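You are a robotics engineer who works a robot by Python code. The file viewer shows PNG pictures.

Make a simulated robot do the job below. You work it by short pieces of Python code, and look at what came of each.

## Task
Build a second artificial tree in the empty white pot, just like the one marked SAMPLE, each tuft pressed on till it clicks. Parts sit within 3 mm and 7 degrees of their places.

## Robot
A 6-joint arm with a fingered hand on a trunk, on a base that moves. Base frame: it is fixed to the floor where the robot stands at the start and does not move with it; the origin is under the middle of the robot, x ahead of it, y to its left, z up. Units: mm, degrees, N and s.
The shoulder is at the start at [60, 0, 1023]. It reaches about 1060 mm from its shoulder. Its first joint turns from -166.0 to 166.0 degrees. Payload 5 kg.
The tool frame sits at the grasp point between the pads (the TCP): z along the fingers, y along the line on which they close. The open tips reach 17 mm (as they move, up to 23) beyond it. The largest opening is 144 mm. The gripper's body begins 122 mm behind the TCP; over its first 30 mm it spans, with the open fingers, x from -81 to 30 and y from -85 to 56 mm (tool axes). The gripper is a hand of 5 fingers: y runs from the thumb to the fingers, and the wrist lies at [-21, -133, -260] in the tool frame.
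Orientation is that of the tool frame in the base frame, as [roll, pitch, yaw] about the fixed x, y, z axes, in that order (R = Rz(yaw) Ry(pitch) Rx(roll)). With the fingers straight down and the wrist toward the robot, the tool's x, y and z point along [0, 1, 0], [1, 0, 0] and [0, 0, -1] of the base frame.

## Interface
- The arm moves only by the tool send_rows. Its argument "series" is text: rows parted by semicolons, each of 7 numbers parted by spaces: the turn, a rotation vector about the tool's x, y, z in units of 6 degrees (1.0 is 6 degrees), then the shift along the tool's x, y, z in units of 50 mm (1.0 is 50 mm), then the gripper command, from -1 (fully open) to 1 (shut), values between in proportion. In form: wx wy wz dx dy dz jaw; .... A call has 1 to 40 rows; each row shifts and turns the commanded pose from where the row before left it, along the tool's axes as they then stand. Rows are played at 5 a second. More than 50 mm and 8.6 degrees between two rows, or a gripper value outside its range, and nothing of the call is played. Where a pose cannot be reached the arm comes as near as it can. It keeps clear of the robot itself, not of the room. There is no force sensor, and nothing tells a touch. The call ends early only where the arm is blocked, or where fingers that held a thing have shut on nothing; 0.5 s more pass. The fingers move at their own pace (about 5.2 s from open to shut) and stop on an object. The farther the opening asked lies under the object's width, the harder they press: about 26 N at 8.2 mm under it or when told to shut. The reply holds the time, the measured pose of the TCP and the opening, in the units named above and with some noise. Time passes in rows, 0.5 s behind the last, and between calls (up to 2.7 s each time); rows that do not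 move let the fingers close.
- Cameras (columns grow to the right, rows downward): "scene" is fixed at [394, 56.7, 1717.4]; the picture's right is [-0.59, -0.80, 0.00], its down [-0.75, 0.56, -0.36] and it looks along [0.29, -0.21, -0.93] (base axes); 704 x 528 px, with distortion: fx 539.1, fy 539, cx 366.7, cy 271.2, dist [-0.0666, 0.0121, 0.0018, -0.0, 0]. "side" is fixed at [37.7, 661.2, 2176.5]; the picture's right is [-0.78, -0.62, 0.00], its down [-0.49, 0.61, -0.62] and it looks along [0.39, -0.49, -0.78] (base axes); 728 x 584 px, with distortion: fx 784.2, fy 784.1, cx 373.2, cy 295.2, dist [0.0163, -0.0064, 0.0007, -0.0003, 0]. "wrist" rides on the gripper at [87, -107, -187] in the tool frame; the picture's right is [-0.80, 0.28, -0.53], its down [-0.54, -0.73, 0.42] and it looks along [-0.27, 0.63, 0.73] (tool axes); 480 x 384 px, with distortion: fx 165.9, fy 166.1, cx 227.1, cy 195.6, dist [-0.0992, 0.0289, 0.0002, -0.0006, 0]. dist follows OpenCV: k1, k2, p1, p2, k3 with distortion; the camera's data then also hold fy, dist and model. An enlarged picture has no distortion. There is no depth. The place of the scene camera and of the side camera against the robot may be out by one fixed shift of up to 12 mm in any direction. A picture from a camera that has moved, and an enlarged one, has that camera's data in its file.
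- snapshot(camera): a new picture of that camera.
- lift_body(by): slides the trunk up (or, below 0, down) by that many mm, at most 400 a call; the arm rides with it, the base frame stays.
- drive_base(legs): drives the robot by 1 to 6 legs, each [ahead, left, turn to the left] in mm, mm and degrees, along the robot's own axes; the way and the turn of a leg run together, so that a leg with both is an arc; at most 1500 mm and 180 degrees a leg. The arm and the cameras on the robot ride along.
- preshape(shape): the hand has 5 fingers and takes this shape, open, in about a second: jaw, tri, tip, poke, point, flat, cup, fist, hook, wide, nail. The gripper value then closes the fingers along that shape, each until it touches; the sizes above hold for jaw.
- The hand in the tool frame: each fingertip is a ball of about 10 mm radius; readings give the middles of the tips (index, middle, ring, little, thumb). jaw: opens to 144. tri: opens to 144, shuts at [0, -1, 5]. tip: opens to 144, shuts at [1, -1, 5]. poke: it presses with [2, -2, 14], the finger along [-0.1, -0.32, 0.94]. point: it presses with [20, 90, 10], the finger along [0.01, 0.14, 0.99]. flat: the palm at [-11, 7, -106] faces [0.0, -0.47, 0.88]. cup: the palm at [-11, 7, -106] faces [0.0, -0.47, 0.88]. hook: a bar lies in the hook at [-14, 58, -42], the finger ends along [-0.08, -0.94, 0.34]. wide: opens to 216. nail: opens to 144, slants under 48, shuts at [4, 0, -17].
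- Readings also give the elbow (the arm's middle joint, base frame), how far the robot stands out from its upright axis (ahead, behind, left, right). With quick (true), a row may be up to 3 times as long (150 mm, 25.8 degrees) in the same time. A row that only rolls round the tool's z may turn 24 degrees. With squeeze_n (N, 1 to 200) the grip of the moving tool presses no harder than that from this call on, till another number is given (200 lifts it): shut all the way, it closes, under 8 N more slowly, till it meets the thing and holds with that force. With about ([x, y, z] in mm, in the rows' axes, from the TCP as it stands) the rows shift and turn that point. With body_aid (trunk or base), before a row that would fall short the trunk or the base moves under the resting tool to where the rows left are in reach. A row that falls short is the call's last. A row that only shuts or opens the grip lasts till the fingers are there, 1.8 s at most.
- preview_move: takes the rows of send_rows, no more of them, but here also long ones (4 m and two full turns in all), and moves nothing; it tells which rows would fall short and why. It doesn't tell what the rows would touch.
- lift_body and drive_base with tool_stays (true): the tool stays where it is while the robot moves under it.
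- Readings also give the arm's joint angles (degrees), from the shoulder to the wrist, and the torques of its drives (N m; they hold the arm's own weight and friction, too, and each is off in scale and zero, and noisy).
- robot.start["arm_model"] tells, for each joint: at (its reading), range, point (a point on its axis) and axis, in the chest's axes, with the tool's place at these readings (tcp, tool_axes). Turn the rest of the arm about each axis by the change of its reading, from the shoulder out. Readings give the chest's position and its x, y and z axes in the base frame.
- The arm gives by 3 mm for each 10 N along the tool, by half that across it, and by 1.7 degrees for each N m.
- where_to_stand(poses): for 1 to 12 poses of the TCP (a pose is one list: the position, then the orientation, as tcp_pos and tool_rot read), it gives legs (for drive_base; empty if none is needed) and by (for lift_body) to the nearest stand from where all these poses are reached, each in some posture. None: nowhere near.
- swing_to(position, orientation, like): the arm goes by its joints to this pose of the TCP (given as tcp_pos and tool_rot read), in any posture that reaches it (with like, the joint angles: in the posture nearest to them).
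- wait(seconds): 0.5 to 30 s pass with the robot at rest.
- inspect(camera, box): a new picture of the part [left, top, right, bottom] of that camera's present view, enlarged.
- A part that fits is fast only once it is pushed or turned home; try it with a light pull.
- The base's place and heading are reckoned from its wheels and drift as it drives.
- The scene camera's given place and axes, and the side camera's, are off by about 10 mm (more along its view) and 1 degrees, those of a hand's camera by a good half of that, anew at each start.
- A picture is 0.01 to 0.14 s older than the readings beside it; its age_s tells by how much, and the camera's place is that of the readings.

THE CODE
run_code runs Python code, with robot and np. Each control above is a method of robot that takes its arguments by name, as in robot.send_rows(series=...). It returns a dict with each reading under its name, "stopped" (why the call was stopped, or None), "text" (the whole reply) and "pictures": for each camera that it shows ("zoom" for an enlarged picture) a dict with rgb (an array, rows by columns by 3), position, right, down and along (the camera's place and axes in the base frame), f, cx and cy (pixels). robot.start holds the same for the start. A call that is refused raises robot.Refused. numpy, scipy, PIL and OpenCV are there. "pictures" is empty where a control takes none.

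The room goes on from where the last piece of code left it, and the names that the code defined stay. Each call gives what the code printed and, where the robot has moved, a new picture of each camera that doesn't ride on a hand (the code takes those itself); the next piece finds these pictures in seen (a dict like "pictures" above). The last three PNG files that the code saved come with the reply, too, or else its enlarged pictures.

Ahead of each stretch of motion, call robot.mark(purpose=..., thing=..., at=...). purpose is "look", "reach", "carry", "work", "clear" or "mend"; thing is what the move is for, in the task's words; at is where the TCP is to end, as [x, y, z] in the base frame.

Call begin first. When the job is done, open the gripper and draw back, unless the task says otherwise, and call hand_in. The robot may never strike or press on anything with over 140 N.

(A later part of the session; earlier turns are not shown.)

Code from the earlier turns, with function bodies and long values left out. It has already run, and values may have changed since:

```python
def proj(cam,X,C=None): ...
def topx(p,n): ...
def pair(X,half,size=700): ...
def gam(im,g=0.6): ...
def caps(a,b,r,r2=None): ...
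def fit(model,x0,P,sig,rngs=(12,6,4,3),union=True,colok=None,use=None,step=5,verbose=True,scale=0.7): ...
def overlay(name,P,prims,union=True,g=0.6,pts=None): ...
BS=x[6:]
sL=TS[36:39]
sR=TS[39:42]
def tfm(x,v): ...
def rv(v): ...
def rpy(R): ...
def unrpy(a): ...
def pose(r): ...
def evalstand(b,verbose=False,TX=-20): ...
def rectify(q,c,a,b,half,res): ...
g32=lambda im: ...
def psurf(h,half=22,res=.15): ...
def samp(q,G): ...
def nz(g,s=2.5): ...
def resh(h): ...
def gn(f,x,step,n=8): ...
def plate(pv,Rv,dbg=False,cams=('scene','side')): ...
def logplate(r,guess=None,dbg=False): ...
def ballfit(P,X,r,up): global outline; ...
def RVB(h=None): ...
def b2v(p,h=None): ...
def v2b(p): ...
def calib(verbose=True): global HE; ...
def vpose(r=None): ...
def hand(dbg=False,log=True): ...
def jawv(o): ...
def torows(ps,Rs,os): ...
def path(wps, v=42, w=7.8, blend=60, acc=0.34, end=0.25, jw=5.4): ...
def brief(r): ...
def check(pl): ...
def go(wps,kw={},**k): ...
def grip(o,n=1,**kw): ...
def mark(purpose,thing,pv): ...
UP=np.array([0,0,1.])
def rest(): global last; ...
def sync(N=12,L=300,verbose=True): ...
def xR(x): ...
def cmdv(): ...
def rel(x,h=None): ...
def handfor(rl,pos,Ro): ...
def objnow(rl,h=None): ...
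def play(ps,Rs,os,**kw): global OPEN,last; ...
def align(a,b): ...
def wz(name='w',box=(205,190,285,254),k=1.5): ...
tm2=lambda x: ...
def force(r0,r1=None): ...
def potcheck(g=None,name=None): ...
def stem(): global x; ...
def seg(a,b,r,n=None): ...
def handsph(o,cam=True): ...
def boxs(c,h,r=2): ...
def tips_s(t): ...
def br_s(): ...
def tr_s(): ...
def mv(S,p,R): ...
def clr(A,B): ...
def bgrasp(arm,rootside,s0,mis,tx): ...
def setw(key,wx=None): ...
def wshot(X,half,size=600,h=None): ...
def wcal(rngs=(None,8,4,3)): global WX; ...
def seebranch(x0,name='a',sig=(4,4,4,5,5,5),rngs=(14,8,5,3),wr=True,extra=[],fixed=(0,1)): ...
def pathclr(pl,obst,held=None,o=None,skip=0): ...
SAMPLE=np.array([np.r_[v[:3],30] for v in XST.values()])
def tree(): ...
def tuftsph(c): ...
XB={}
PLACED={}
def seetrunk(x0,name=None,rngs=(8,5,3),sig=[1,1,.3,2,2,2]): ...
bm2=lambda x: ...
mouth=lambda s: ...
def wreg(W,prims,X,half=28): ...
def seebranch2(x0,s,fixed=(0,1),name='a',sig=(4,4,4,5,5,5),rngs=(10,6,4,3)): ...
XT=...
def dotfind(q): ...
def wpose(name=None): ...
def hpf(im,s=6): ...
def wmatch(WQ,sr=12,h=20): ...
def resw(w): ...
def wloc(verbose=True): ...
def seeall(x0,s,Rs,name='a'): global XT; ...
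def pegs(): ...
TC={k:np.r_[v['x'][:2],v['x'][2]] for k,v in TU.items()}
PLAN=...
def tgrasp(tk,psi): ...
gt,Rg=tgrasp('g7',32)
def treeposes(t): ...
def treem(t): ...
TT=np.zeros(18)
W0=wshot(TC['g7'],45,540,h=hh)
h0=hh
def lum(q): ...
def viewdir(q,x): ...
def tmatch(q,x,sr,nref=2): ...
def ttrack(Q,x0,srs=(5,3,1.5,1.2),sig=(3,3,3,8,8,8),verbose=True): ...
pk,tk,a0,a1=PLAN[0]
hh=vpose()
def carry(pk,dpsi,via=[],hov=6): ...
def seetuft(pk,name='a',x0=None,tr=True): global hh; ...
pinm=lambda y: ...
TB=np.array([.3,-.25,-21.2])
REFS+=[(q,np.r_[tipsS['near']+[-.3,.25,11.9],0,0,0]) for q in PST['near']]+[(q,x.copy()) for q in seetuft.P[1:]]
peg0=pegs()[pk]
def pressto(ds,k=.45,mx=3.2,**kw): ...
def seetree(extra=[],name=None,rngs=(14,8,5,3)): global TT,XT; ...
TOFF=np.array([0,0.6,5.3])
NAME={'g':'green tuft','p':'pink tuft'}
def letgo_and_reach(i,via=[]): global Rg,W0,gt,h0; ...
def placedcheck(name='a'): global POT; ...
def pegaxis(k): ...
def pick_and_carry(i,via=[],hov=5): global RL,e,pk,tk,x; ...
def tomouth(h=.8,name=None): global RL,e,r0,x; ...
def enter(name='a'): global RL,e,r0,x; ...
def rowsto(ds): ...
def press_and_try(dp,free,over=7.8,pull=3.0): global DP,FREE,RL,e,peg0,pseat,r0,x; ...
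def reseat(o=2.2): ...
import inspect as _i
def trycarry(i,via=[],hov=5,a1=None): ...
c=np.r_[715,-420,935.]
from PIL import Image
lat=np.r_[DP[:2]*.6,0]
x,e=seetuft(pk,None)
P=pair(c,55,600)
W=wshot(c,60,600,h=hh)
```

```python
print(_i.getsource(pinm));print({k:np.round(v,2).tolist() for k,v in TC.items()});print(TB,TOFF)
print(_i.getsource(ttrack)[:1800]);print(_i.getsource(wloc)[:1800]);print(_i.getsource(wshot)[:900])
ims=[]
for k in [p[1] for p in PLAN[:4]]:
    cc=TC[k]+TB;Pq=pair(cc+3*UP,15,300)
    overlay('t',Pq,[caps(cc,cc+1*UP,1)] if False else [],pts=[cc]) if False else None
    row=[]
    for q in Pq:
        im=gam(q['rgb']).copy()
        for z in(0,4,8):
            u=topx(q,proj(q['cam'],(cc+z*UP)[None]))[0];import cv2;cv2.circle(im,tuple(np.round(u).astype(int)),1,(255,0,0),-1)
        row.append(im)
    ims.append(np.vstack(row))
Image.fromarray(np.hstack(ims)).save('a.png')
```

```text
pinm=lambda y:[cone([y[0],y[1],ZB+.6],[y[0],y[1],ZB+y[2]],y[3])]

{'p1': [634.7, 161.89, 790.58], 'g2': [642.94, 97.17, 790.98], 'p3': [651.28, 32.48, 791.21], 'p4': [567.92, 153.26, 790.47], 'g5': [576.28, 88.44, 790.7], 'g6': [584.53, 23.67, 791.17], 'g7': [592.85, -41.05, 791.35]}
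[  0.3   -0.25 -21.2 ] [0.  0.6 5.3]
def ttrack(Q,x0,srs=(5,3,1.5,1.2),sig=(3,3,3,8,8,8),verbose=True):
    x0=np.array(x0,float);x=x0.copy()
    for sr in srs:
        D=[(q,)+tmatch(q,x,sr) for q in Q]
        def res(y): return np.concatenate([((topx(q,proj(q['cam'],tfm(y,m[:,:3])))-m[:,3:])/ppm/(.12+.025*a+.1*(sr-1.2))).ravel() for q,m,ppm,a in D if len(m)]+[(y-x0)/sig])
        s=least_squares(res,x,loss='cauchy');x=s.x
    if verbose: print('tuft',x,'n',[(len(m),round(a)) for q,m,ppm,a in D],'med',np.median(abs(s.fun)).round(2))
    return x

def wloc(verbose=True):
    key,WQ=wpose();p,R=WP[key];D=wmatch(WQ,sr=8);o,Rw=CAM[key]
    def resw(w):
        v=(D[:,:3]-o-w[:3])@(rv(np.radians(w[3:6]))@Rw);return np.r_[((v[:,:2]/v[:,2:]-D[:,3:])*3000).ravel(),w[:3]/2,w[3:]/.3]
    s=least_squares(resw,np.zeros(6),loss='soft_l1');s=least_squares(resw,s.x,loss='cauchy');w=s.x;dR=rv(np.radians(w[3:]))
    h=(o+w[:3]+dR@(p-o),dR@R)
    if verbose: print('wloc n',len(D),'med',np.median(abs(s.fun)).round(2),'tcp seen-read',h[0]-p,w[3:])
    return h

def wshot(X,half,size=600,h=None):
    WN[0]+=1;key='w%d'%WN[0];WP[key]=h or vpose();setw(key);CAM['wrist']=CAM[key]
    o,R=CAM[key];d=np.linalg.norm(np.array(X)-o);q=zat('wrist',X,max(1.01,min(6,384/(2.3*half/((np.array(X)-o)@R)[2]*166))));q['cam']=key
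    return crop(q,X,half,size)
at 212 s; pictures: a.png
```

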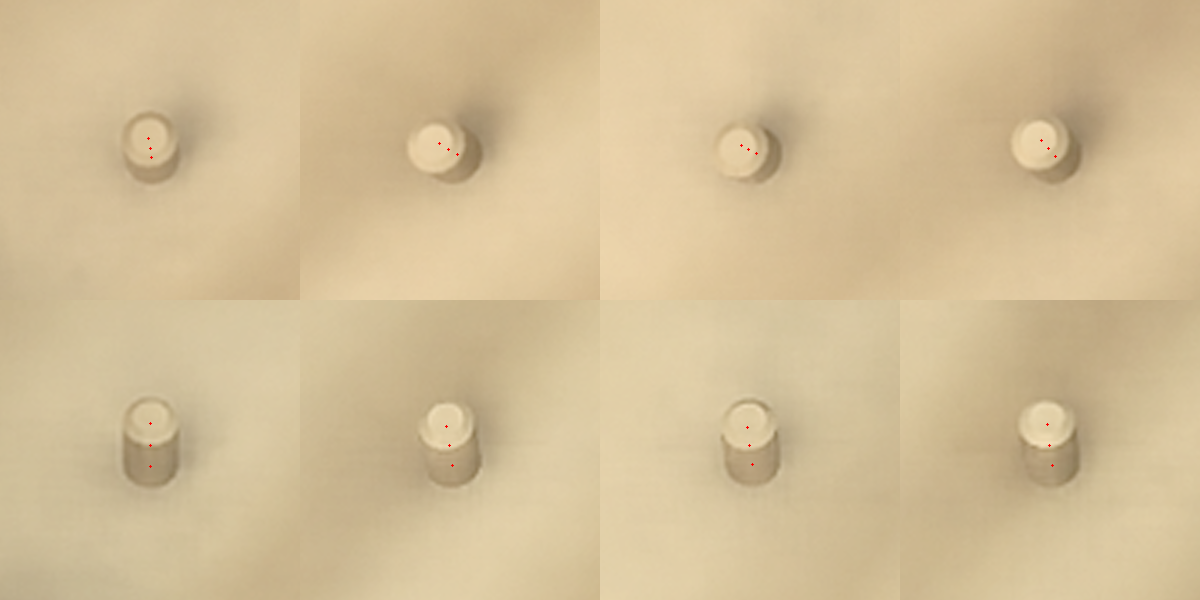

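```python
RL=rel(x,hh)
rowsto([lat+3*UP,lat+0*UP,DP*.9-3*UP,DP-6.5*UP,DP-9.2*UP,DP-9.2*UP])
FREE=[(7,0)];x,e=seetuft(pk,None);FREE=[];print('peg moved',pegs()[pk]-peg0)
P=pair(c,55,600);W=wshot(c,60,600,h=hh)
overlay('a',P+[W],treem(TT),pts=[tfm(x,TB),x[:3]])
```

```text
t 213.8 stopped None | V [ 692.23 -446.65  958.58] | read-cmd [-1.26 -2.63  2.79] [-0.16 -0.02 -0.03] | open 44.3 tips [[12.5, 29.3, 4.1], [-13.3, 32.5, 4.8], [1.0, -33.2, 4.4]]
   q [34.7, 14.1, 0.0, 84.0, 8.6, 95.1, -120.6] tau [-1.62, -21.66, -0.38, -12.94, 2.71, 1.29, 0.02] chest [122.6, -262.1, 903.5]
force [-2.11 -3.45  5.44]
wloc n 256 med 0.51 tcp seen-read [-0.97  1.77  1.34] [-0.12 -0.01  0.11]
tree [ 0.19  0.19  0.86 -0.06  0.13] 0.08 R [-0.21 -0.13 -0.95  4.07 -4.69  0.05] L [ 0.05 -0.02 -0.01 -0.63  0.19 -0.2 ] [480, 484, 282]
tuft [ 693.04 -444.64  959.33    6.69   -3.89   -6.37] n [(336, 3), (155, 5), (135, 7)] med 0.5
  in-hand shift [ 1.01 -0.09  3.34  4.32 -3.51 -0.72]  all-wrist [ 0.03 -0.03  0.25  0.24 -0.33 -0.14]
  mouth - peg top [ 0.37  1.72 -8.89] centre - peg top [-1.6  -0.29 12.13] axis [-4.58 -6.2 ]
peg moved [-0.69 -6.53 -7.04]
at 214 s; pictures: scene, side, a.png
```

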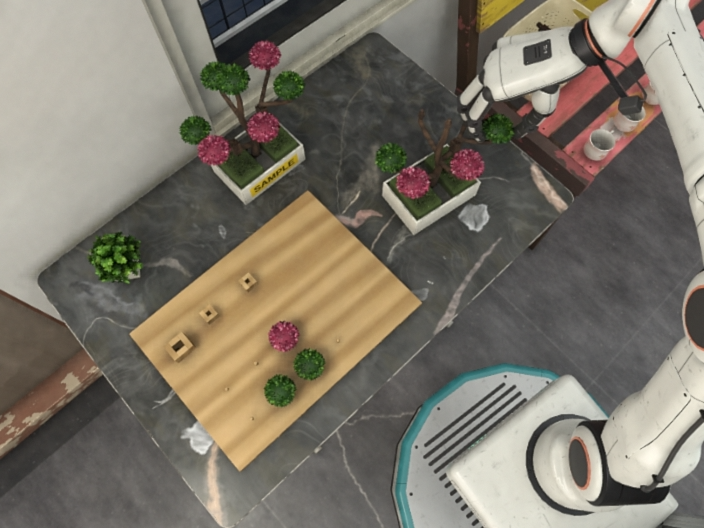

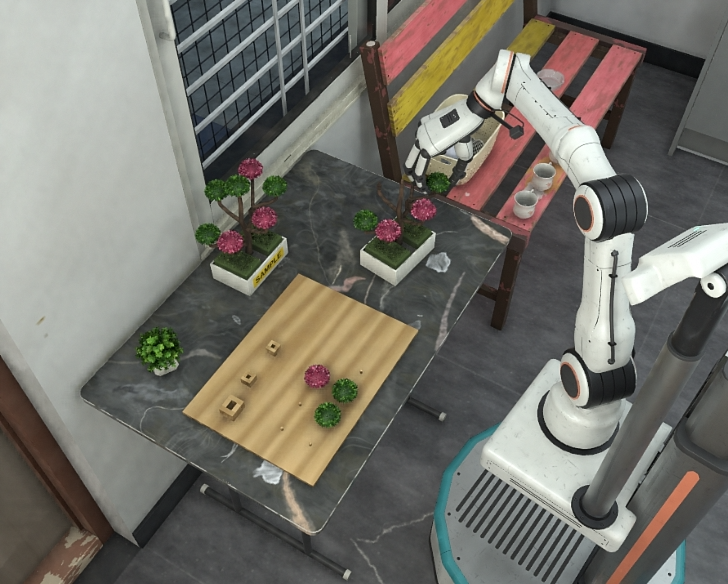

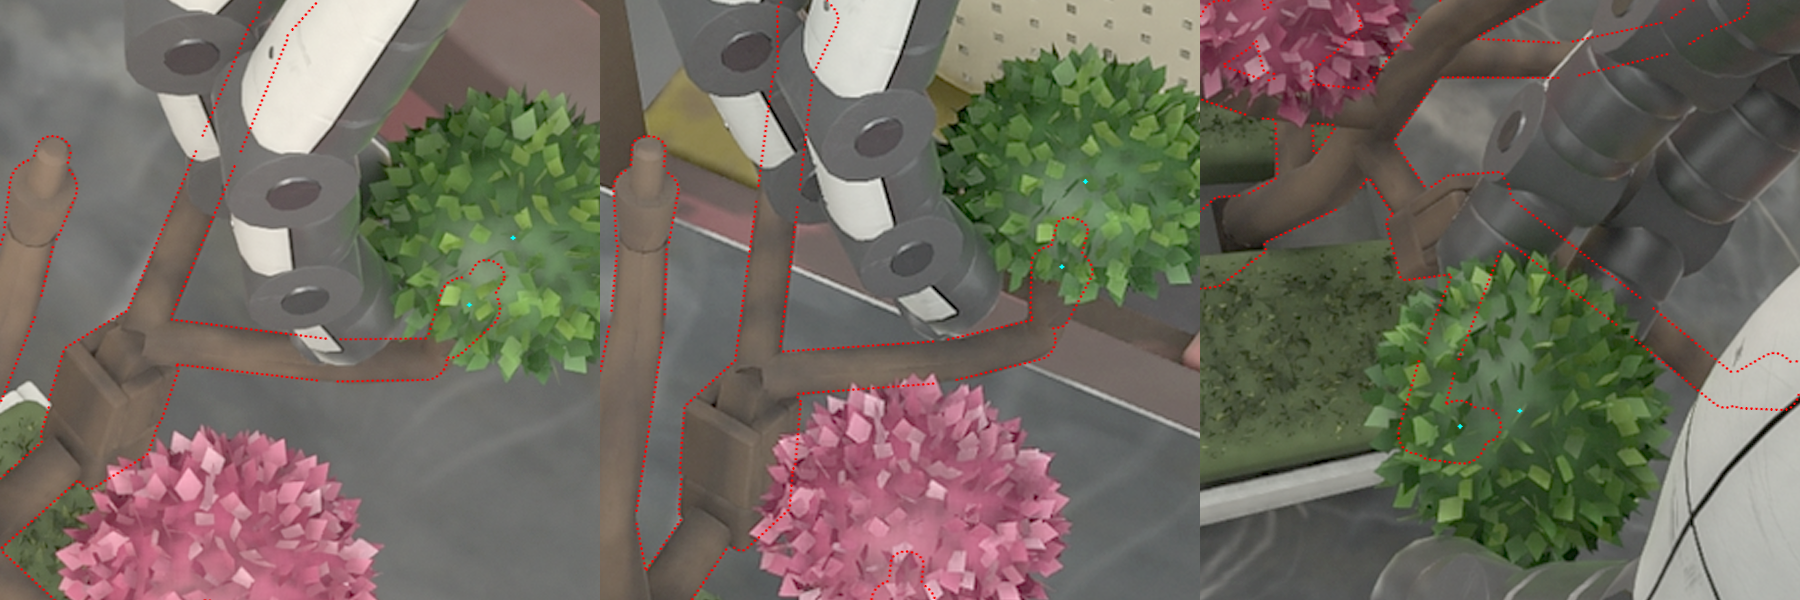

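```python
rowsto([DP-7*UP,DP*.9-4.7*UP])
def letgo_and_reach(i,via=[],up=52):
    global gt,Rg,h0,W0
    PLACED[pk]=peg0+11.6*UP+np.r_[DP[:2]*.5,0];mark('clear',NAME[tk[0]],cmdv()[0]+45*UP);grip(OREL)
    _,tn,an,_=PLAN[i];gt,Rg=tgrasp(tn,an);pc,Rc=cmdv();g=gt+[0,-.6,-.5];mark('reach',NAME[tn[0]],gt)
    wps=[(pc+up*UP,Rc,OREL,22)]+[(np.array(v,float),Rc,60,70) for v in via]+[(g+[0,-25,125],Rg,60,55),(g+45*UP,Rg,60,15),(g,Rg,60)]
    pl=path(wps,v=40,acc=.3,end=.2);rest_=np.vstack([tuftsph(TC[p[1]]) for p in PLAN[i:]])
    if pathclr(pl,np.vstack([tree(),SAMPLE,rest_]))>-3 and check(pl):
        play(*pl);rest();h0=wloc();print('grip error',(h0[0]-gt)@Rg)
        W0=wshot(TC[tn],45,540,h=h0);P=pair(TC[tn],45,540);xs_=ttrack([P[1]],np.r_[TC[tn],0,0,0],srs=(2,1.2),sig=(1,1,.1,3,3,3));print('  undisturbed?',xs_[:3]-TC[tn]);REFS.append((W0,np.r_[TC[tn],0,0,0]))
OREL=68
letgo_and_reach(4,via=[(655,-315,1035)],up=76); placedcheck()
```

```text
t 214.4 stopped None | V [ 692.54 -444.27  961.05] | read-cmd [-1.15 -0.91  0.44] [-0.41  0.31  0.16] | open 43.9 tips [[12.2, 30.6, 4.5], [-13.3, 32.5, 4.8], [-0.1, -31.7, 4.1]]
   q [34.5, 14.1, 0.0, 83.5, 8.2, 95.5, -120.2] tau [-0.35, -25.31, -0.46, -15.39, 3.05, 1.41, 0.06] chest [122.9, -261.9, 903.3]
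force [-1.01 -1.61 -1.11]
t 216.1 stopped None | V [ 692.94 -443.87  961.55] | read-cmd [-0.75 -0.51  0.94] [-0.1   0.06  0.07] | open 68.0 tips [[11.9, 44.9, 6.4], [-11.8, 44.0, 5.9], [0.4, -44.8, 3.9]]
   q [34.6, 14.0, 0.0, 83.7, 8.7, 95.5, -120.4] tau [0.51, -24.9, -0.33, -14.88, 2.39, 1.13, -0.06] chest [123.0, -261.9, 903.4]
clearance [6, 7, 19, 20, 17, 32, 47, 48, 50, 65, 88, 110, 131, 130, 116, 105, 82, 50, 26, 10, 4, 3]
22 rows; every row is in reach
t 221.5 stopped None | V [575.82  86.43 796.22] | read-cmd [-0.04 -1.    0.73] [-0.08 -0.01  0.24] | open 61.3 tips [[12.3, 40.0, 5.7], [-12.9, 40.1, 5.9], [-0.5, -42.3, 5.0]]
   q [-36.2, -0.6, 0.0, 125.8, 11.4, 21.7, -28.7] tau [0.81, -18.27, -0.52, -15.27, 0.43, -1.66, -0.12] chest [122.5, -260.6, 904.3]
t 222.0 stopped None | V [575.91  86.43 796.13] | read-cmd [ 0.06 -1.    0.63] [-0.08 -0.01  0.24] | open 61.3 tips [[12.3, 40.0, 5.7], [-12.9, 40.1, 5.9], [-0.5, -42.3, 5.0]]
   q [-36.2, -0.6, 0.0, 125.7, 11.4, 21.7, -28.7] tau [0.41, -18.59, -0.37, -15.1, 0.3, -1.74, -0.05] chest [122.5, -260.6, 904.3]
wloc n 162 med 0.48 tcp seen-read [0.35 1.29 0.32] [ 0.01 -0.04 -0.04]
grip error [-0.5   0.08 -0.45]
tuft [576.29  88.39 790.71   0.09  -0.03   0.07] n [(354, 0)] med 0.24
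  undisturbed? [ 0.01 -0.05  0.  ]
pot [ 731.78 -357.44  762.74    0.      0.     -0.9 ] moved [ 3.88  3.28  0.03  0.    0.   -1.03]
tree [-0.02  0.18 -0.15 -1.12  0.08] -0.06 R [-0.05  0.1  -0.06 -0.11 -4.3   1.18] L [ 0.03  0.01  0.   -1.31  1.01 -1.05] [543, 514]
Llo centre - peg [-1.69  0.54 13.1 ]
Lhi centre - peg [-2.61 -0.43 13.44]
near centre - peg [-0.37  0.12 12.42]
Rlo centre - peg [-0.09  0.24 13.82]
at 222 s; pictures: scene, side, a.png
```

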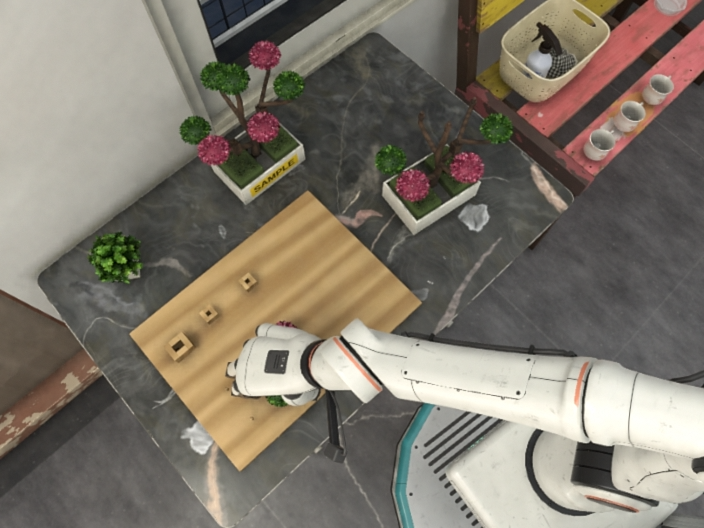

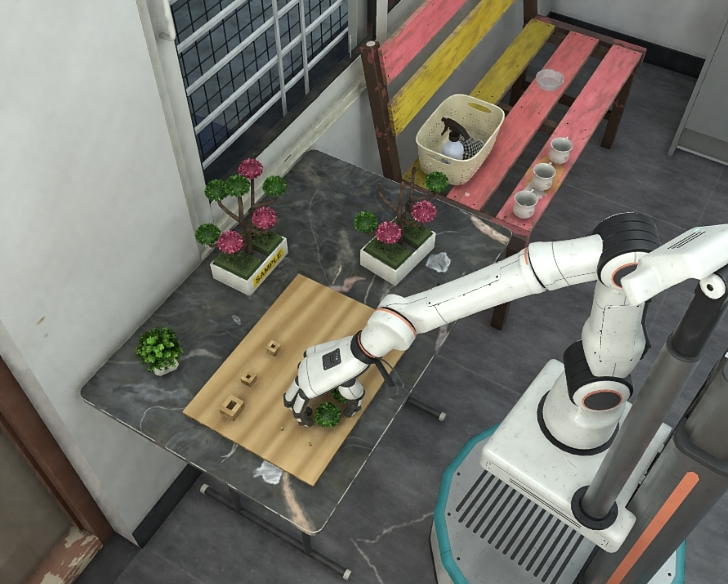

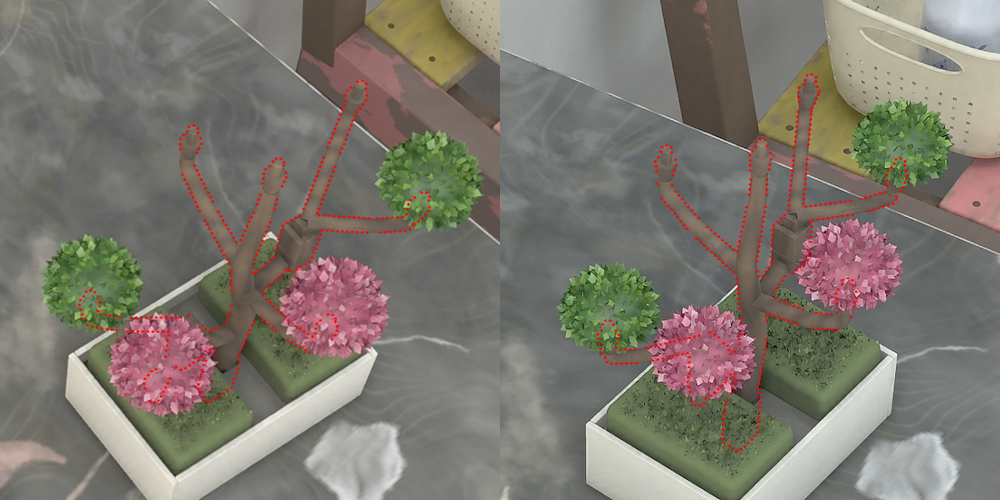

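```python
G=pegs();print({k:np.round(v,1).tolist() for k,v in G.items()});print(XB,XT,sR,sL)
cs=tfm(XT,sR+[0,0,2]);P=pair(cs,28,500)
overlay('a',P,treem(TT))
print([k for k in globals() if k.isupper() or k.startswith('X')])
Image.fromarray(np.hstack([gam(q['rgb']) for q in P])).save('b.png')
for k in range(2): seetree(rngs=(10,6,4,3)); print(np.round(fit.sd,2))
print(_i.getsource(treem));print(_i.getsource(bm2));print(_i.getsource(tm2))
```

```text
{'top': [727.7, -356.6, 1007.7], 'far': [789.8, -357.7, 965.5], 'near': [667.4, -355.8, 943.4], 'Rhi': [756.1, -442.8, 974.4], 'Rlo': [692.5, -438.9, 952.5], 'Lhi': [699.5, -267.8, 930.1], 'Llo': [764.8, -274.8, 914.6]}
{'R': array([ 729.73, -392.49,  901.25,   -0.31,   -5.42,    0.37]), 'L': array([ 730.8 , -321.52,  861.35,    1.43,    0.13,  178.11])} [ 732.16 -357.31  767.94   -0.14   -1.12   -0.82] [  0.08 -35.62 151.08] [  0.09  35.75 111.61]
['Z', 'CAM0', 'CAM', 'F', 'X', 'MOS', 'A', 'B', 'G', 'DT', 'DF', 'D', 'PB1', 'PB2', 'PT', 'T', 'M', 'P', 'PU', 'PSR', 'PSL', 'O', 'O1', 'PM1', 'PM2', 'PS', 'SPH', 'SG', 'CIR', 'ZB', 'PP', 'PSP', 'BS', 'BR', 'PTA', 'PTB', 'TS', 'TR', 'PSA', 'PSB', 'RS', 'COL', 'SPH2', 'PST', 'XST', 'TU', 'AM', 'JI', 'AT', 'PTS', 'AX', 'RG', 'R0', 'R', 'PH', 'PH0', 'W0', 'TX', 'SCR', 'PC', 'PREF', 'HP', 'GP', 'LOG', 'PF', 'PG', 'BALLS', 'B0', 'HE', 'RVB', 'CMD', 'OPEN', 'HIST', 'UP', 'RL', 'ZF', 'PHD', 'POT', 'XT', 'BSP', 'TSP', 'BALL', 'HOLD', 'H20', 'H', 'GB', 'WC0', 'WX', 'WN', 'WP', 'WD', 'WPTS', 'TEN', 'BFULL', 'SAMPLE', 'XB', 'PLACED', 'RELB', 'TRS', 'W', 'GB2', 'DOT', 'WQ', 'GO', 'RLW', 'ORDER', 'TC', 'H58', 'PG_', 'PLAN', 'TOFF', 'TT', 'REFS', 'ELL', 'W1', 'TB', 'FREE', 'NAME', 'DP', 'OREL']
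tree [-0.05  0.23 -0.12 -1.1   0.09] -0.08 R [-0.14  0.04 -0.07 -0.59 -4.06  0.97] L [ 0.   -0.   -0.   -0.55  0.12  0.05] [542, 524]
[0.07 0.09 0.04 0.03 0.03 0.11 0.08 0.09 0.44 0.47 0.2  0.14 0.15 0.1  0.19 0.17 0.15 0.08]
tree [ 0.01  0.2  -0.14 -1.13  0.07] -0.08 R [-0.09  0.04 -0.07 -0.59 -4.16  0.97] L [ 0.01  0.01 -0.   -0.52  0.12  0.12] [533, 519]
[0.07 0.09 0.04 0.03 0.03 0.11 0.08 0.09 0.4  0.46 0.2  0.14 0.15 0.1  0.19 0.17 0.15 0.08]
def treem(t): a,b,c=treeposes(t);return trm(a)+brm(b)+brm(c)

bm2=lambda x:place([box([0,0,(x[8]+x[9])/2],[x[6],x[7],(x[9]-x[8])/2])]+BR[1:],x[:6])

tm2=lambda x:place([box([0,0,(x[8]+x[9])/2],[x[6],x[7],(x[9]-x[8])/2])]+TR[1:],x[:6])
at 222 s; pictures: a.png, b.png
```

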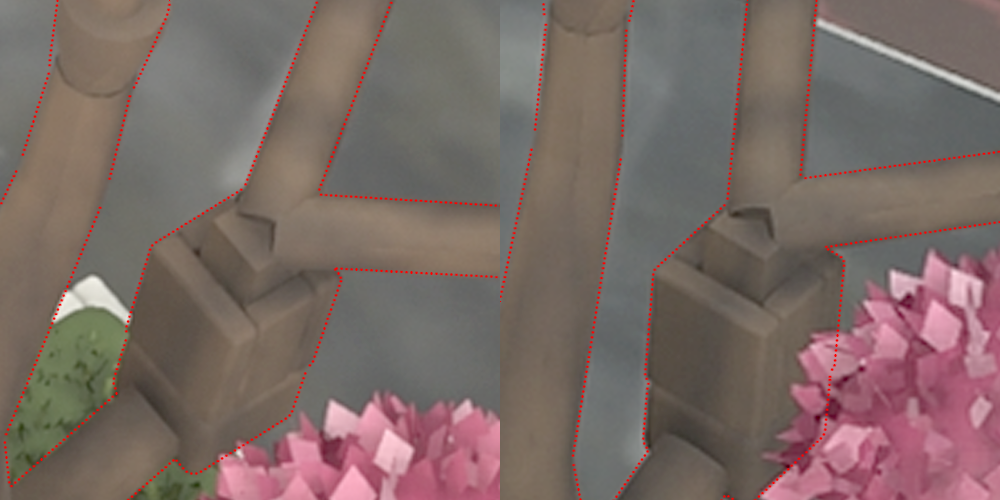

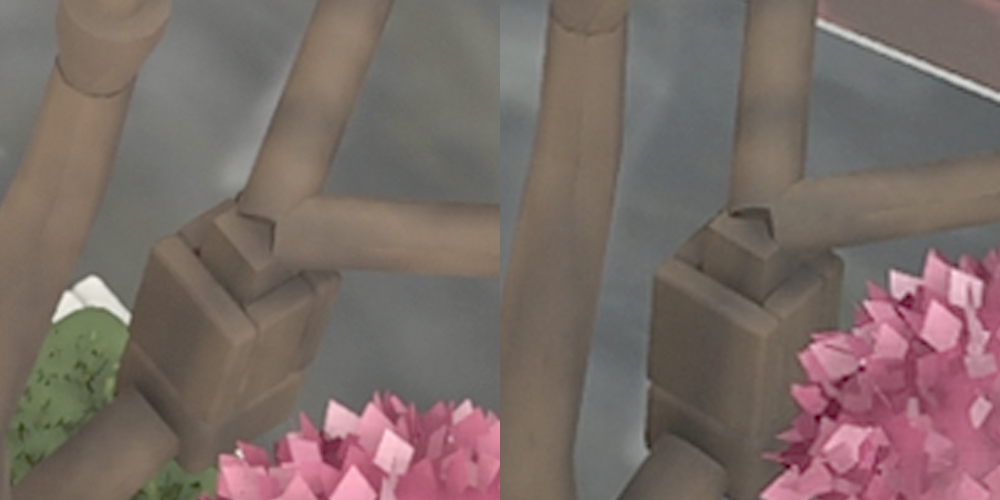

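```python
for k in PLACED: PLACED[k]=pegs()[k]+11.6*UP
for via in ([],[(765,-270,1030)],[(780,-280,1040)],[(760,-250,1050)]): trycarry(4,via)
```

```text
[] ph [ 789.1  -357.9   996.99]
clearance [259, 261, 263, 264, 251, 221, 190, 160, 135, 109, 76, 48, 30, 29, 33, 27, 22, 25, 27, 15, 8]
21 rows; every row is in reach
seated clr [np.float64(23.7), np.float64(22.2), np.float64(30.6), np.float64(29.4)]
[(765, -270, 1030)] ph [ 789.1  -357.9   996.99]
clearance [259, 261, 263, 264, 250, 219, 188, 160, 135, 105, 73, 47, 34, 34, 45, 29, 27, 34, 28, 15, 8]
21 rows; every row is in reach
seated clr [np.float64(23.7), np.float64(22.2), np.float64(30.6), np.float64(29.4)]
[(780, -280, 1040)] ph [ 789.1  -357.9   996.99]
clearance [259, 261, 263, 263, 250, 219, 188, 160, 137, 105, 74, 49, 39, 39, 52, 37, 34, 37, 28, 15, 8]
21 rows; every row is in reach
seated clr [np.float64(23.7), np.float64(22.2), np.float64(30.6), np.float64(29.4)]
[(760, -250, 1050)] ph [ 789.1  -357.9   996.99]
clearance [259, 261, 263, 263, 250, 220, 191, 165, 142, 110, 81, 62, 55, 56, 60, 37, 34, 36, 28, 15, 8]
21 rows; every row is in reach
seated clr [np.float64(23.7), np.float64(22.2), np.float64(30.6), np.float64(29.4)]
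at 222 s; pictures: scene, side
```

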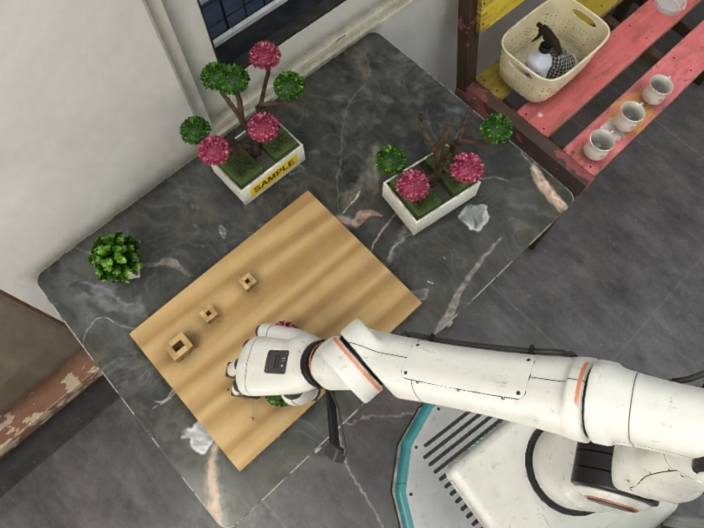

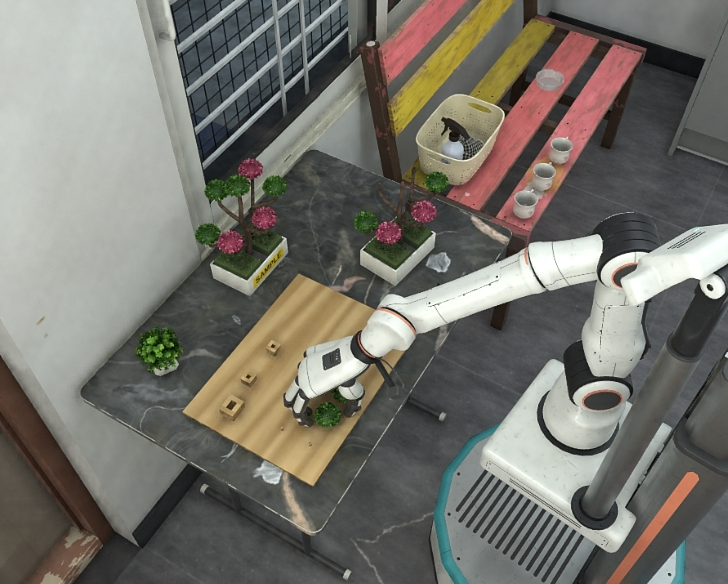

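```python
pick_and_carry(4,via=[(765,-270,1030)])
```

```text
t 223.5 stopped None | V [575.62  86.53 796.32] | read-cmd [ 0.18 -1.2   1.28] [-0.08 -0.01  0.24] | open 46.3 tips [[12.8, 33.3, 4.3], [-11.9, 33.1, 4.8], [0.4, -32.8, 4.4]]
   q [-36.3, -0.6, 0.0, 125.8, 11.3, 21.7, -28.6] tau [0.27, -19.09, -0.32, -14.85, 0.32, -1.8, -0.02] chest [122.5, -260.6, 904.3]
tuft [576.24  88.9  790.21  -0.32   0.37   1.62] n [(364, 1)] med 0.35
  shift on closing [-0.04  0.46 -0.49]
clearance [259, 261, 263, 264, 250, 220, 188, 159, 135, 105, 73, 47, 34, 34, 44, 29, 27, 33, 28, 15, 8]
21 rows; every row is in reach
t 228.9 stopped None | V [ 787.57 -358.8   998.28] | read-cmd [-1.55 -0.44  0.81] [-0.08 -0.03 -0.33] | open 45.9 tips [[13.3, 32.8, 6.5], [-11.9, 33.1, 4.8], [0.8, -33.8, 4.4]]
   q [22.5, 21.3, 0.0, 69.0, 8.6, 92.6, -102.9] tau [0.28, -27.85, -0.44, -15.65, 2.29, 0.55, -0.02] chest [123.1, -261.1, 904.3]
t 229.4 stopped None | V [ 787.87 -358.9   998.09] | read-cmd [-1.25 -0.54  0.61] [-0.08 -0.03 -0.33] | open 45.9 tips [[13.3, 32.8, 6.5], [-11.9, 33.1, 4.8], [0.8, -33.8, 4.4]]
   q [22.5, 21.3, 0.0, 68.9, 8.6, 92.6, -102.9] tau [0.62, -28.45, -0.45, -15.37, 2.34, 0.58, -0.08] chest [123.2, -261.1, 904.3]
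wloc n 369 med 0.48 tcp seen-read [-0.2   1.29  0.65] [-0.05  0.01  0.03]
tree [-0.13  0.36 -0.11 -1.09  0.05] 0.04 R [-0.24  0.05 -0.18  0.58 -2.64  0.68] L [ 0.36 -0.04  0.03 -0.74  0.25  0.1 ] [517, 517, 486]
tuft [ 787.51 -356.52  993.13   -0.17   -0.54    3.87] n [(323, 0), (308, 6), (147, 6)] med 0.32
  in-hand shift [-0.22  0.25 -0.23  0.15 -0.19 -0.82]  all-wrist [-0.38 -0.07  0.41 -0.07  0.2  -0.02]
  mouth - peg top [-1.77  0.85  6.36] centre - peg top [-2.29  1.13 27.55] axis [-0.55  0.14]
at 229 s; pictures: scene, side, a.png
```

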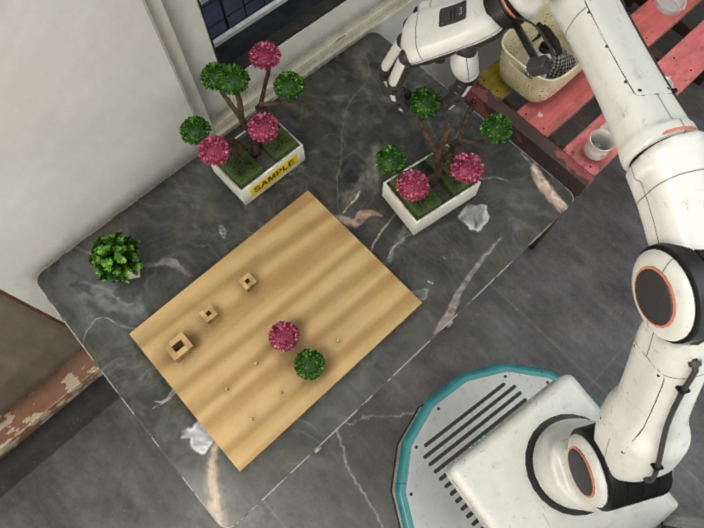

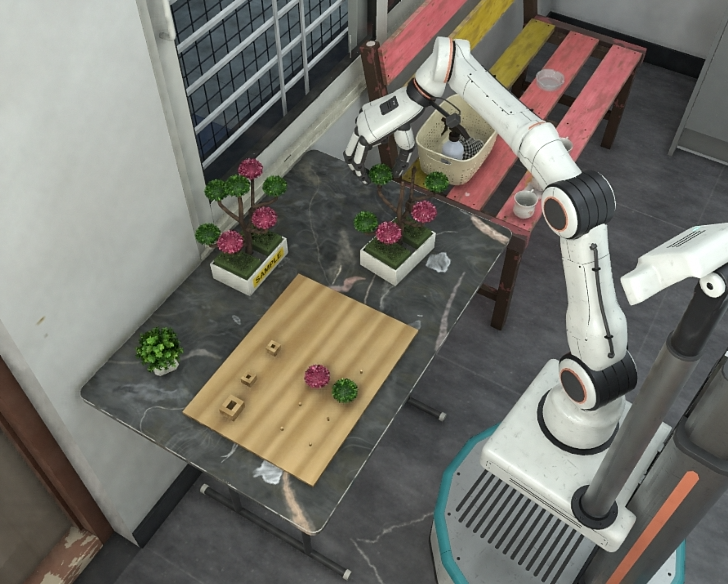

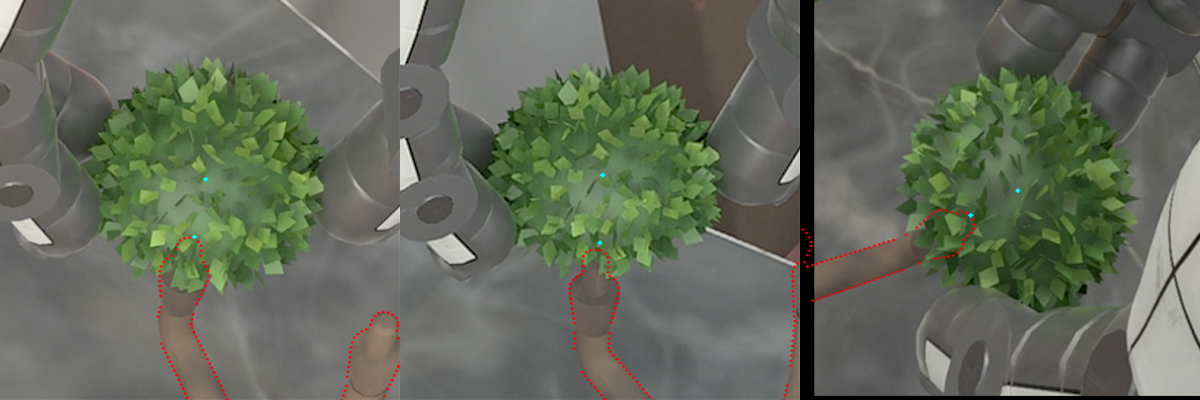

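```python
e[:2]*=.75;tomouth(h=1.0,name='a')
if np.linalg.norm(e[:2])<1.3: enter()
```

```text
t 230.2 stopped None | V [ 789.34 -359.41  991.94] | read-cmd [-1.11 -0.41 -0.19] [-0.15  0.04 -0.33] | open 45.9 tips [[13.3, 32.8, 6.5], [-11.9, 33.1, 4.8], [0.8, -33.8, 4.4]]
   q [22.6, 21.6, 0.0, 69.4, 8.9, 92.0, -103.1] tau [0.28, -29.31, -0.35, -15.31, 2.43, 0.51, -0.06] chest [123.2, -261.1, 904.3]
t 230.7 stopped None | V [ 789.54 -359.22  992.23] | read-cmd [-0.91 -0.21  0.11] [-0.15  0.04 -0.33] | open 45.9 tips [[13.3, 32.8, 6.5], [-11.9, 33.1, 4.8], [0.8, -33.8, 4.4]]
   q [22.6, 21.6, 0.0, 69.3, 8.9, 92.0, -103.1] tau [0.55, -28.61, -0.42, -15.28, 2.35, 0.58, -0.07] chest [123.2, -261.1, 904.3]
wloc n 363 med 0.48 tcp seen-read [-0.23  0.45  1.14] [ 0.02 -0.05  0.03]
tuft [ 789.17 -357.65  987.71   -0.04   -0.63    3.9 ] n [(364, 0), (300, 6), (144, 6)] med 0.31
  in-hand shift [ 0.22  0.05 -0.35  0.12 -0.08  0.06]  all-wrist [-0.2  -0.03  0.29  0.02 -0.02 -0.02]
  mouth - peg top [-0.08 -0.23  0.93] centre - peg top [-0.63 -0.   22.13] axis [-0.64 -0.  ]
t 231.6 stopped None | V [ 789.43 -358.93  986.19] | read-cmd [-1.1  -0.15 -0.51] [-0.08 -0.03 -0.33] | open 45.9 tips [[13.3, 32.8, 6.5], [-11.9, 33.1, 4.8], [0.8, -33.8, 4.4]]
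   q [22.5, 21.6, 0.0, 70.2, 9.4, 91.1, -103.2] tau [0.98, -29.55, -0.44, -15.39, 2.42, 0.6, -0.11] chest [123.2, -261.2, 904.3]
t 232.1 stopped None | V [ 789.33 -359.03  986.39] | read-cmd [-1.2  -0.25 -0.31] [-0.08 -0.03 -0.33] | open 45.9 tips [[13.3, 32.8, 6.5], [-11.9, 33.1, 4.8], [0.8, -33.8, 4.4]]
   q [22.6, 21.6, 0.0, 70.1, 9.4, 91.1, -103.2] tau [0.49, -28.83, -0.27, -15.28, 2.33, 0.58, -0.08] chest [123.2, -261.1, 904.3]
force [ 0.06  0.06 -0.11]
wloc n 345 med 0.45 tcp seen-read [0.21 0.29 1.25] [-0.05  0.01  0.03]
tree [-0.14  0.39 -0.14 -1.08  0.08] 0.05 R [-0.34  0.1  -0.2   0.65 -2.14  0.58] L [ 0.36 -0.03  0.04 -0.67  0.24  0.16] [513, 500, 494]
tuft [ 789.38 -357.64  981.97   -0.12   -0.62    3.87] n [(327, 0), (306, 6), (141, 6)] med 0.28
  in-hand shift [ 0.19  0.04 -0.27  0.01  0.    0.04]  all-wrist [-0.2  -0.06  0.27 -0.09  0.02 -0.06]
  mouth - peg top [ 0.09 -0.39 -4.79] centre - peg top [-0.46 -0.13 16.41] axis [-0.63  0.08]
at 232 s; pictures: scene, side, a.png
```

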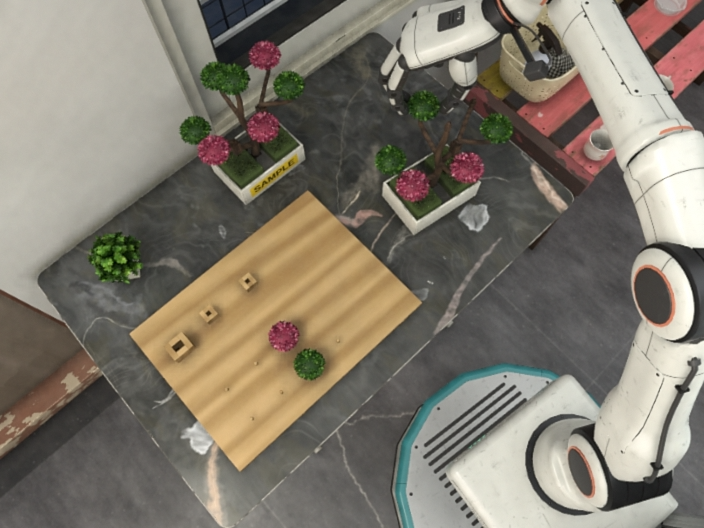

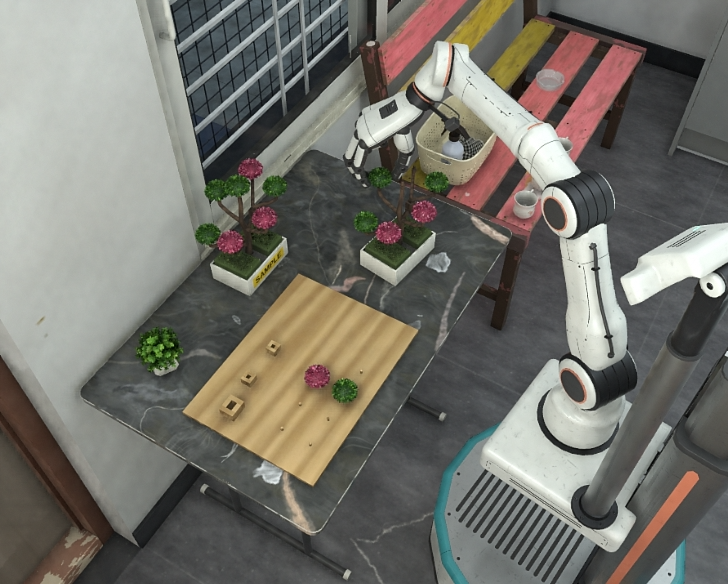

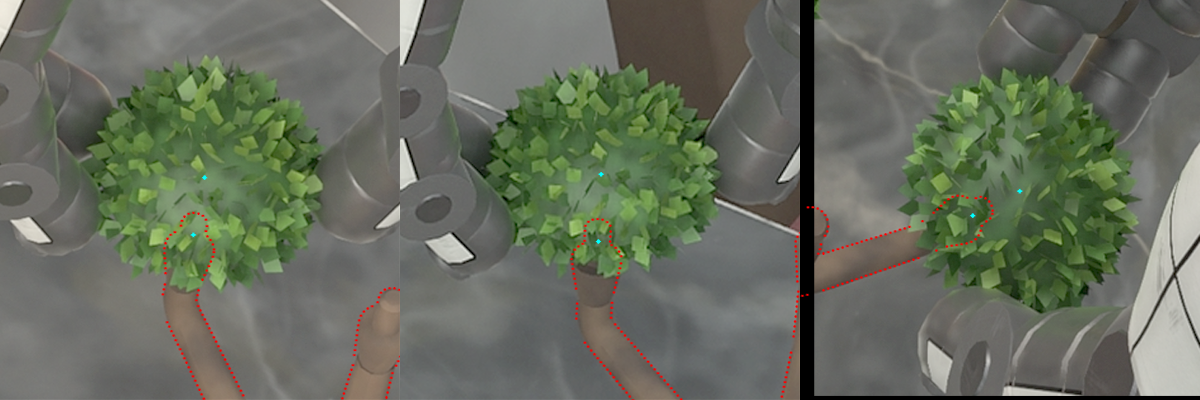

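```python
press_and_try([7.2,0,-2.4],[(17,2.5)],over=7.5,pull=2.2)
```

```text
t 233.6 stopped None | V [ 796.55 -359.37  977.65] | read-cmd [-1.2  -0.6   5.72] [-0.28 -0.11 -0.33] | open 46.6 tips [[13.3, 32.8, 6.5], [-11.9, 33.1, 4.8], [-0.1, -33.6, 4.5]]
   q [22.2, 22.8, 0.0, 69.7, 9.8, 89.9, -102.9] tau [0.5, -22.42, -0.33, -10.11, 0.85, 0.41, -0.18] chest [122.8, -261.1, 904.5]
force [ 1.29 -0.3  10.69]
t 234.7 stopped None | V [ 793.59 -359.05  984.69] | read-cmd [-1.26 -0.27  0.62] [-0.22 -0.04 -0.33] | open 45.9 tips [[13.3, 32.8, 6.5], [-11.9, 33.1, 4.8], [0.3, -34.4, 3.7]]
   q [22.3, 22.2, 0.0, 69.6, 9.3, 90.9, -103.0] tau [0.74, -29.25, -0.48, -16.39, 2.63, 0.66, -0.11] chest [123.1, -261.1, 904.3]
force [-0.34  0.02 -1.69]
t 235.2 stopped None | V [ 793.49 -359.15  984.89] | read-cmd [-1.36 -0.37  0.82] [-0.23  0.1  -0.43] | open 45.9 tips [[13.3, 32.8, 6.5], [-11.9, 33.1, 4.8], [0.3, -34.4, 3.7]]
   q [22.3, 22.2, 0.0, 69.6, 9.3, 90.9, -103.0] tau [0.28, -29.83, -0.42, -16.04, 2.72, 0.61, -0.05] chest [123.2, -261.2, 904.3]
force [-0.65 -0.35 -1.69]
wloc n 337 med 0.53 tcp seen-read [-0.13  0.82  0.08] [ 0.02 -0.06  0.14]
tree [ 0.11  0.45 -0.15  0.01  0.15] 3.58 R [-0.35  0.04 -0.19  0.51 -1.99  0.52] L [ 0.39 -0.03  0.04 -0.98  0.11 -0.01] [506, 479, 495]
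tuft [ 793.17 -357.2   979.2    -0.16   -0.04    3.87] n [(369, 1), (291, 6), (144, 6)] med 0.3
  in-hand shift [ 0.17  0.08 -0.38  0.05  0.49  0.03]  all-wrist [-0.19 -0.04  0.27 -0.02  0.01 -0.04]
  mouth - peg top [ 0.05 -0.15 -9.96] centre - peg top [-0.29  0.13 11.24] axis [-0.06  0.16]
peg moved [3.62 0.17 2.39]
at 235 s; pictures: scene, side, a.png
```

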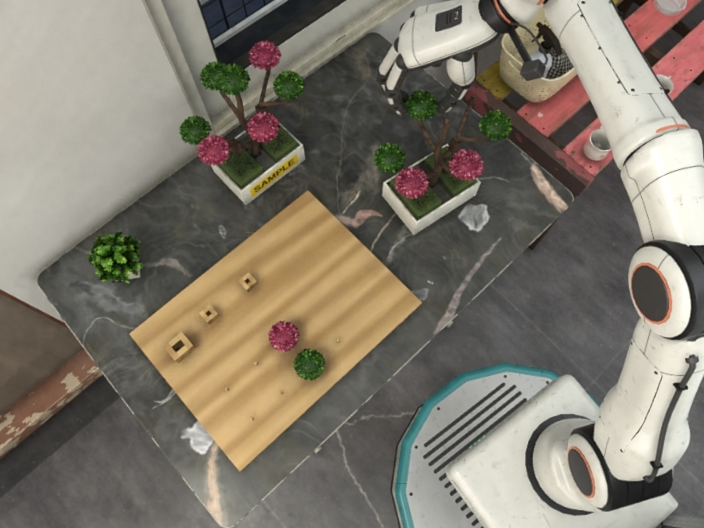

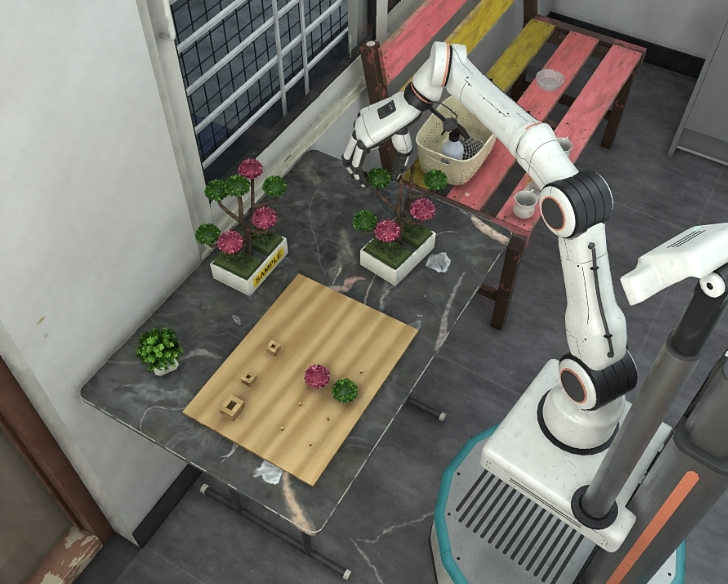

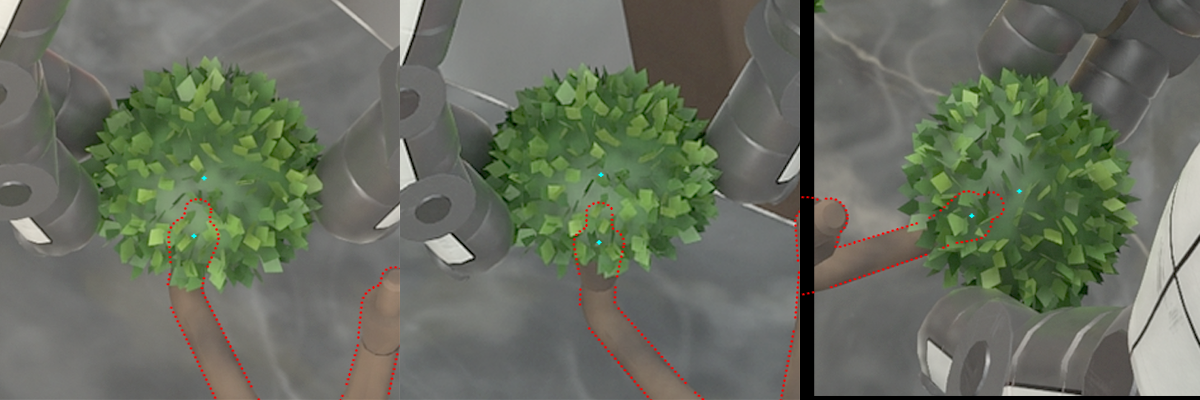

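```python
lat=np.r_[DP[:2]*.6,0];rowsto([lat+.3*UP,lat-1.8*UP,lat-3.2*UP])
OREL=62
letgo_and_reach(5,via=[(765,-270,1030)],up=60); placedcheck()
```

```text
t 236.2 stopped None | V [ 795.07 -358.96  981.32] | read-cmd [ 0.23 -0.18  2.67] [-0.29  0.03 -0.23] | open 45.9 tips [[13.3, 32.8, 6.5], [-11.9, 33.1, 4.8], [0.3, -34.4, 3.7]]
   q [22.3, 22.4, 0.0, 70.0, 9.6, 90.3, -103.1] tau [0.11, -27.63, -0.36, -15.03, 2.15, 0.69, -0.05] chest [123.1, -261.1, 904.4]
force [ 0.39 -0.44  1.47]
t 237.7 stopped None | V [ 794.17 -359.16  979.24] | read-cmd [-0.67 -0.38  0.57] [-0.08 -0.03 -0.43] | open 62.3 tips [[13.1, 41.0, 6.0], [-11.9, 40.9, 6.6], [-0.5, -41.9, 4.5]]
   q [22.4, 22.3, 0.0, 70.2, 9.9, 90.2, -103.2] tau [0.51, -28.77, -0.4, -15.44, 2.33, 0.6, -0.08] chest [123.2, -261.1, 904.3]
clearance [3, 6, 19, 17, 25, 40, 33, 35, 54, 83, 116, 109, 84, 52, 27, 11, 4, 3]
18 rows; every row is in reach
t 242.4 stopped None | V [650.11  31.57 795.64] | read-cmd [-0.83  0.18 -0.38] [-0.11 -0.09 -0.06] | open 60.4 tips [[12.9, 39.4, 6.6], [-11.6, 39.9, 6.2], [-0.5, -41.9, 4.5]]
   q [-21.8, 6.8, 0.0, 117.1, 32.0, 35.0, -73.6] tau [0.73, -22.21, -0.37, -14.62, 1.22, -0.37, -0.12] chest [121.9, -260.3, 903.3]
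t 242.9 stopped None | V [649.91  31.77 795.54] | read-cmd [-1.03  0.38 -0.48] [-0.11 -0.09 -0.06] | open 60.4 tips [[12.9, 39.4, 6.6], [-11.6, 39.9, 6.2], [-0.5, -41.9, 4.5]]
   q [-21.8, 6.8, 0.0, 117.1, 32.0, 35.0, -73.6] tau [0.42, -21.54, -0.3, -14.95, 1.09, -0.48, -0.05] chest [121.9, -260.3, 903.3]
wloc n 113 med 0.6 tcp seen-read [0.04 0.43 1.81] [ 0.04 -0.06  0.15]
grip error [ 0.93 -0.39 -0.84]
tuft [651.19  32.37 791.21   0.12  -0.01   0.05] n [(339, 0)] med 0.3
  undisturbed? [-0.08 -0.12  0.  ]
pot [ 731.76 -357.35  762.93    0.07   -0.02   -0.85] moved [ 3.85  3.36  0.22  0.07 -0.02 -0.98]
tree [-0.03  0.22 -0.02 -0.04  0.34] -0.11 R [-0.06  0.07 -0.06 -0.23 -4.09  1.13] L [-0.02 -0.01 -0.01 -0.48  0.15 -0.  ] [509, 470]
Llo centre - peg [-0.13  0.73 12.37]
Lhi centre - peg [-0.02  0.45 12.15]
near centre - peg [-0.23  0.1  12.35]
Rlo centre - peg [ 0.13  0.3  13.86]
far centre - peg [-0.43  0.28 12.58]
at 243 s; pictures: scene, side, a.png
```

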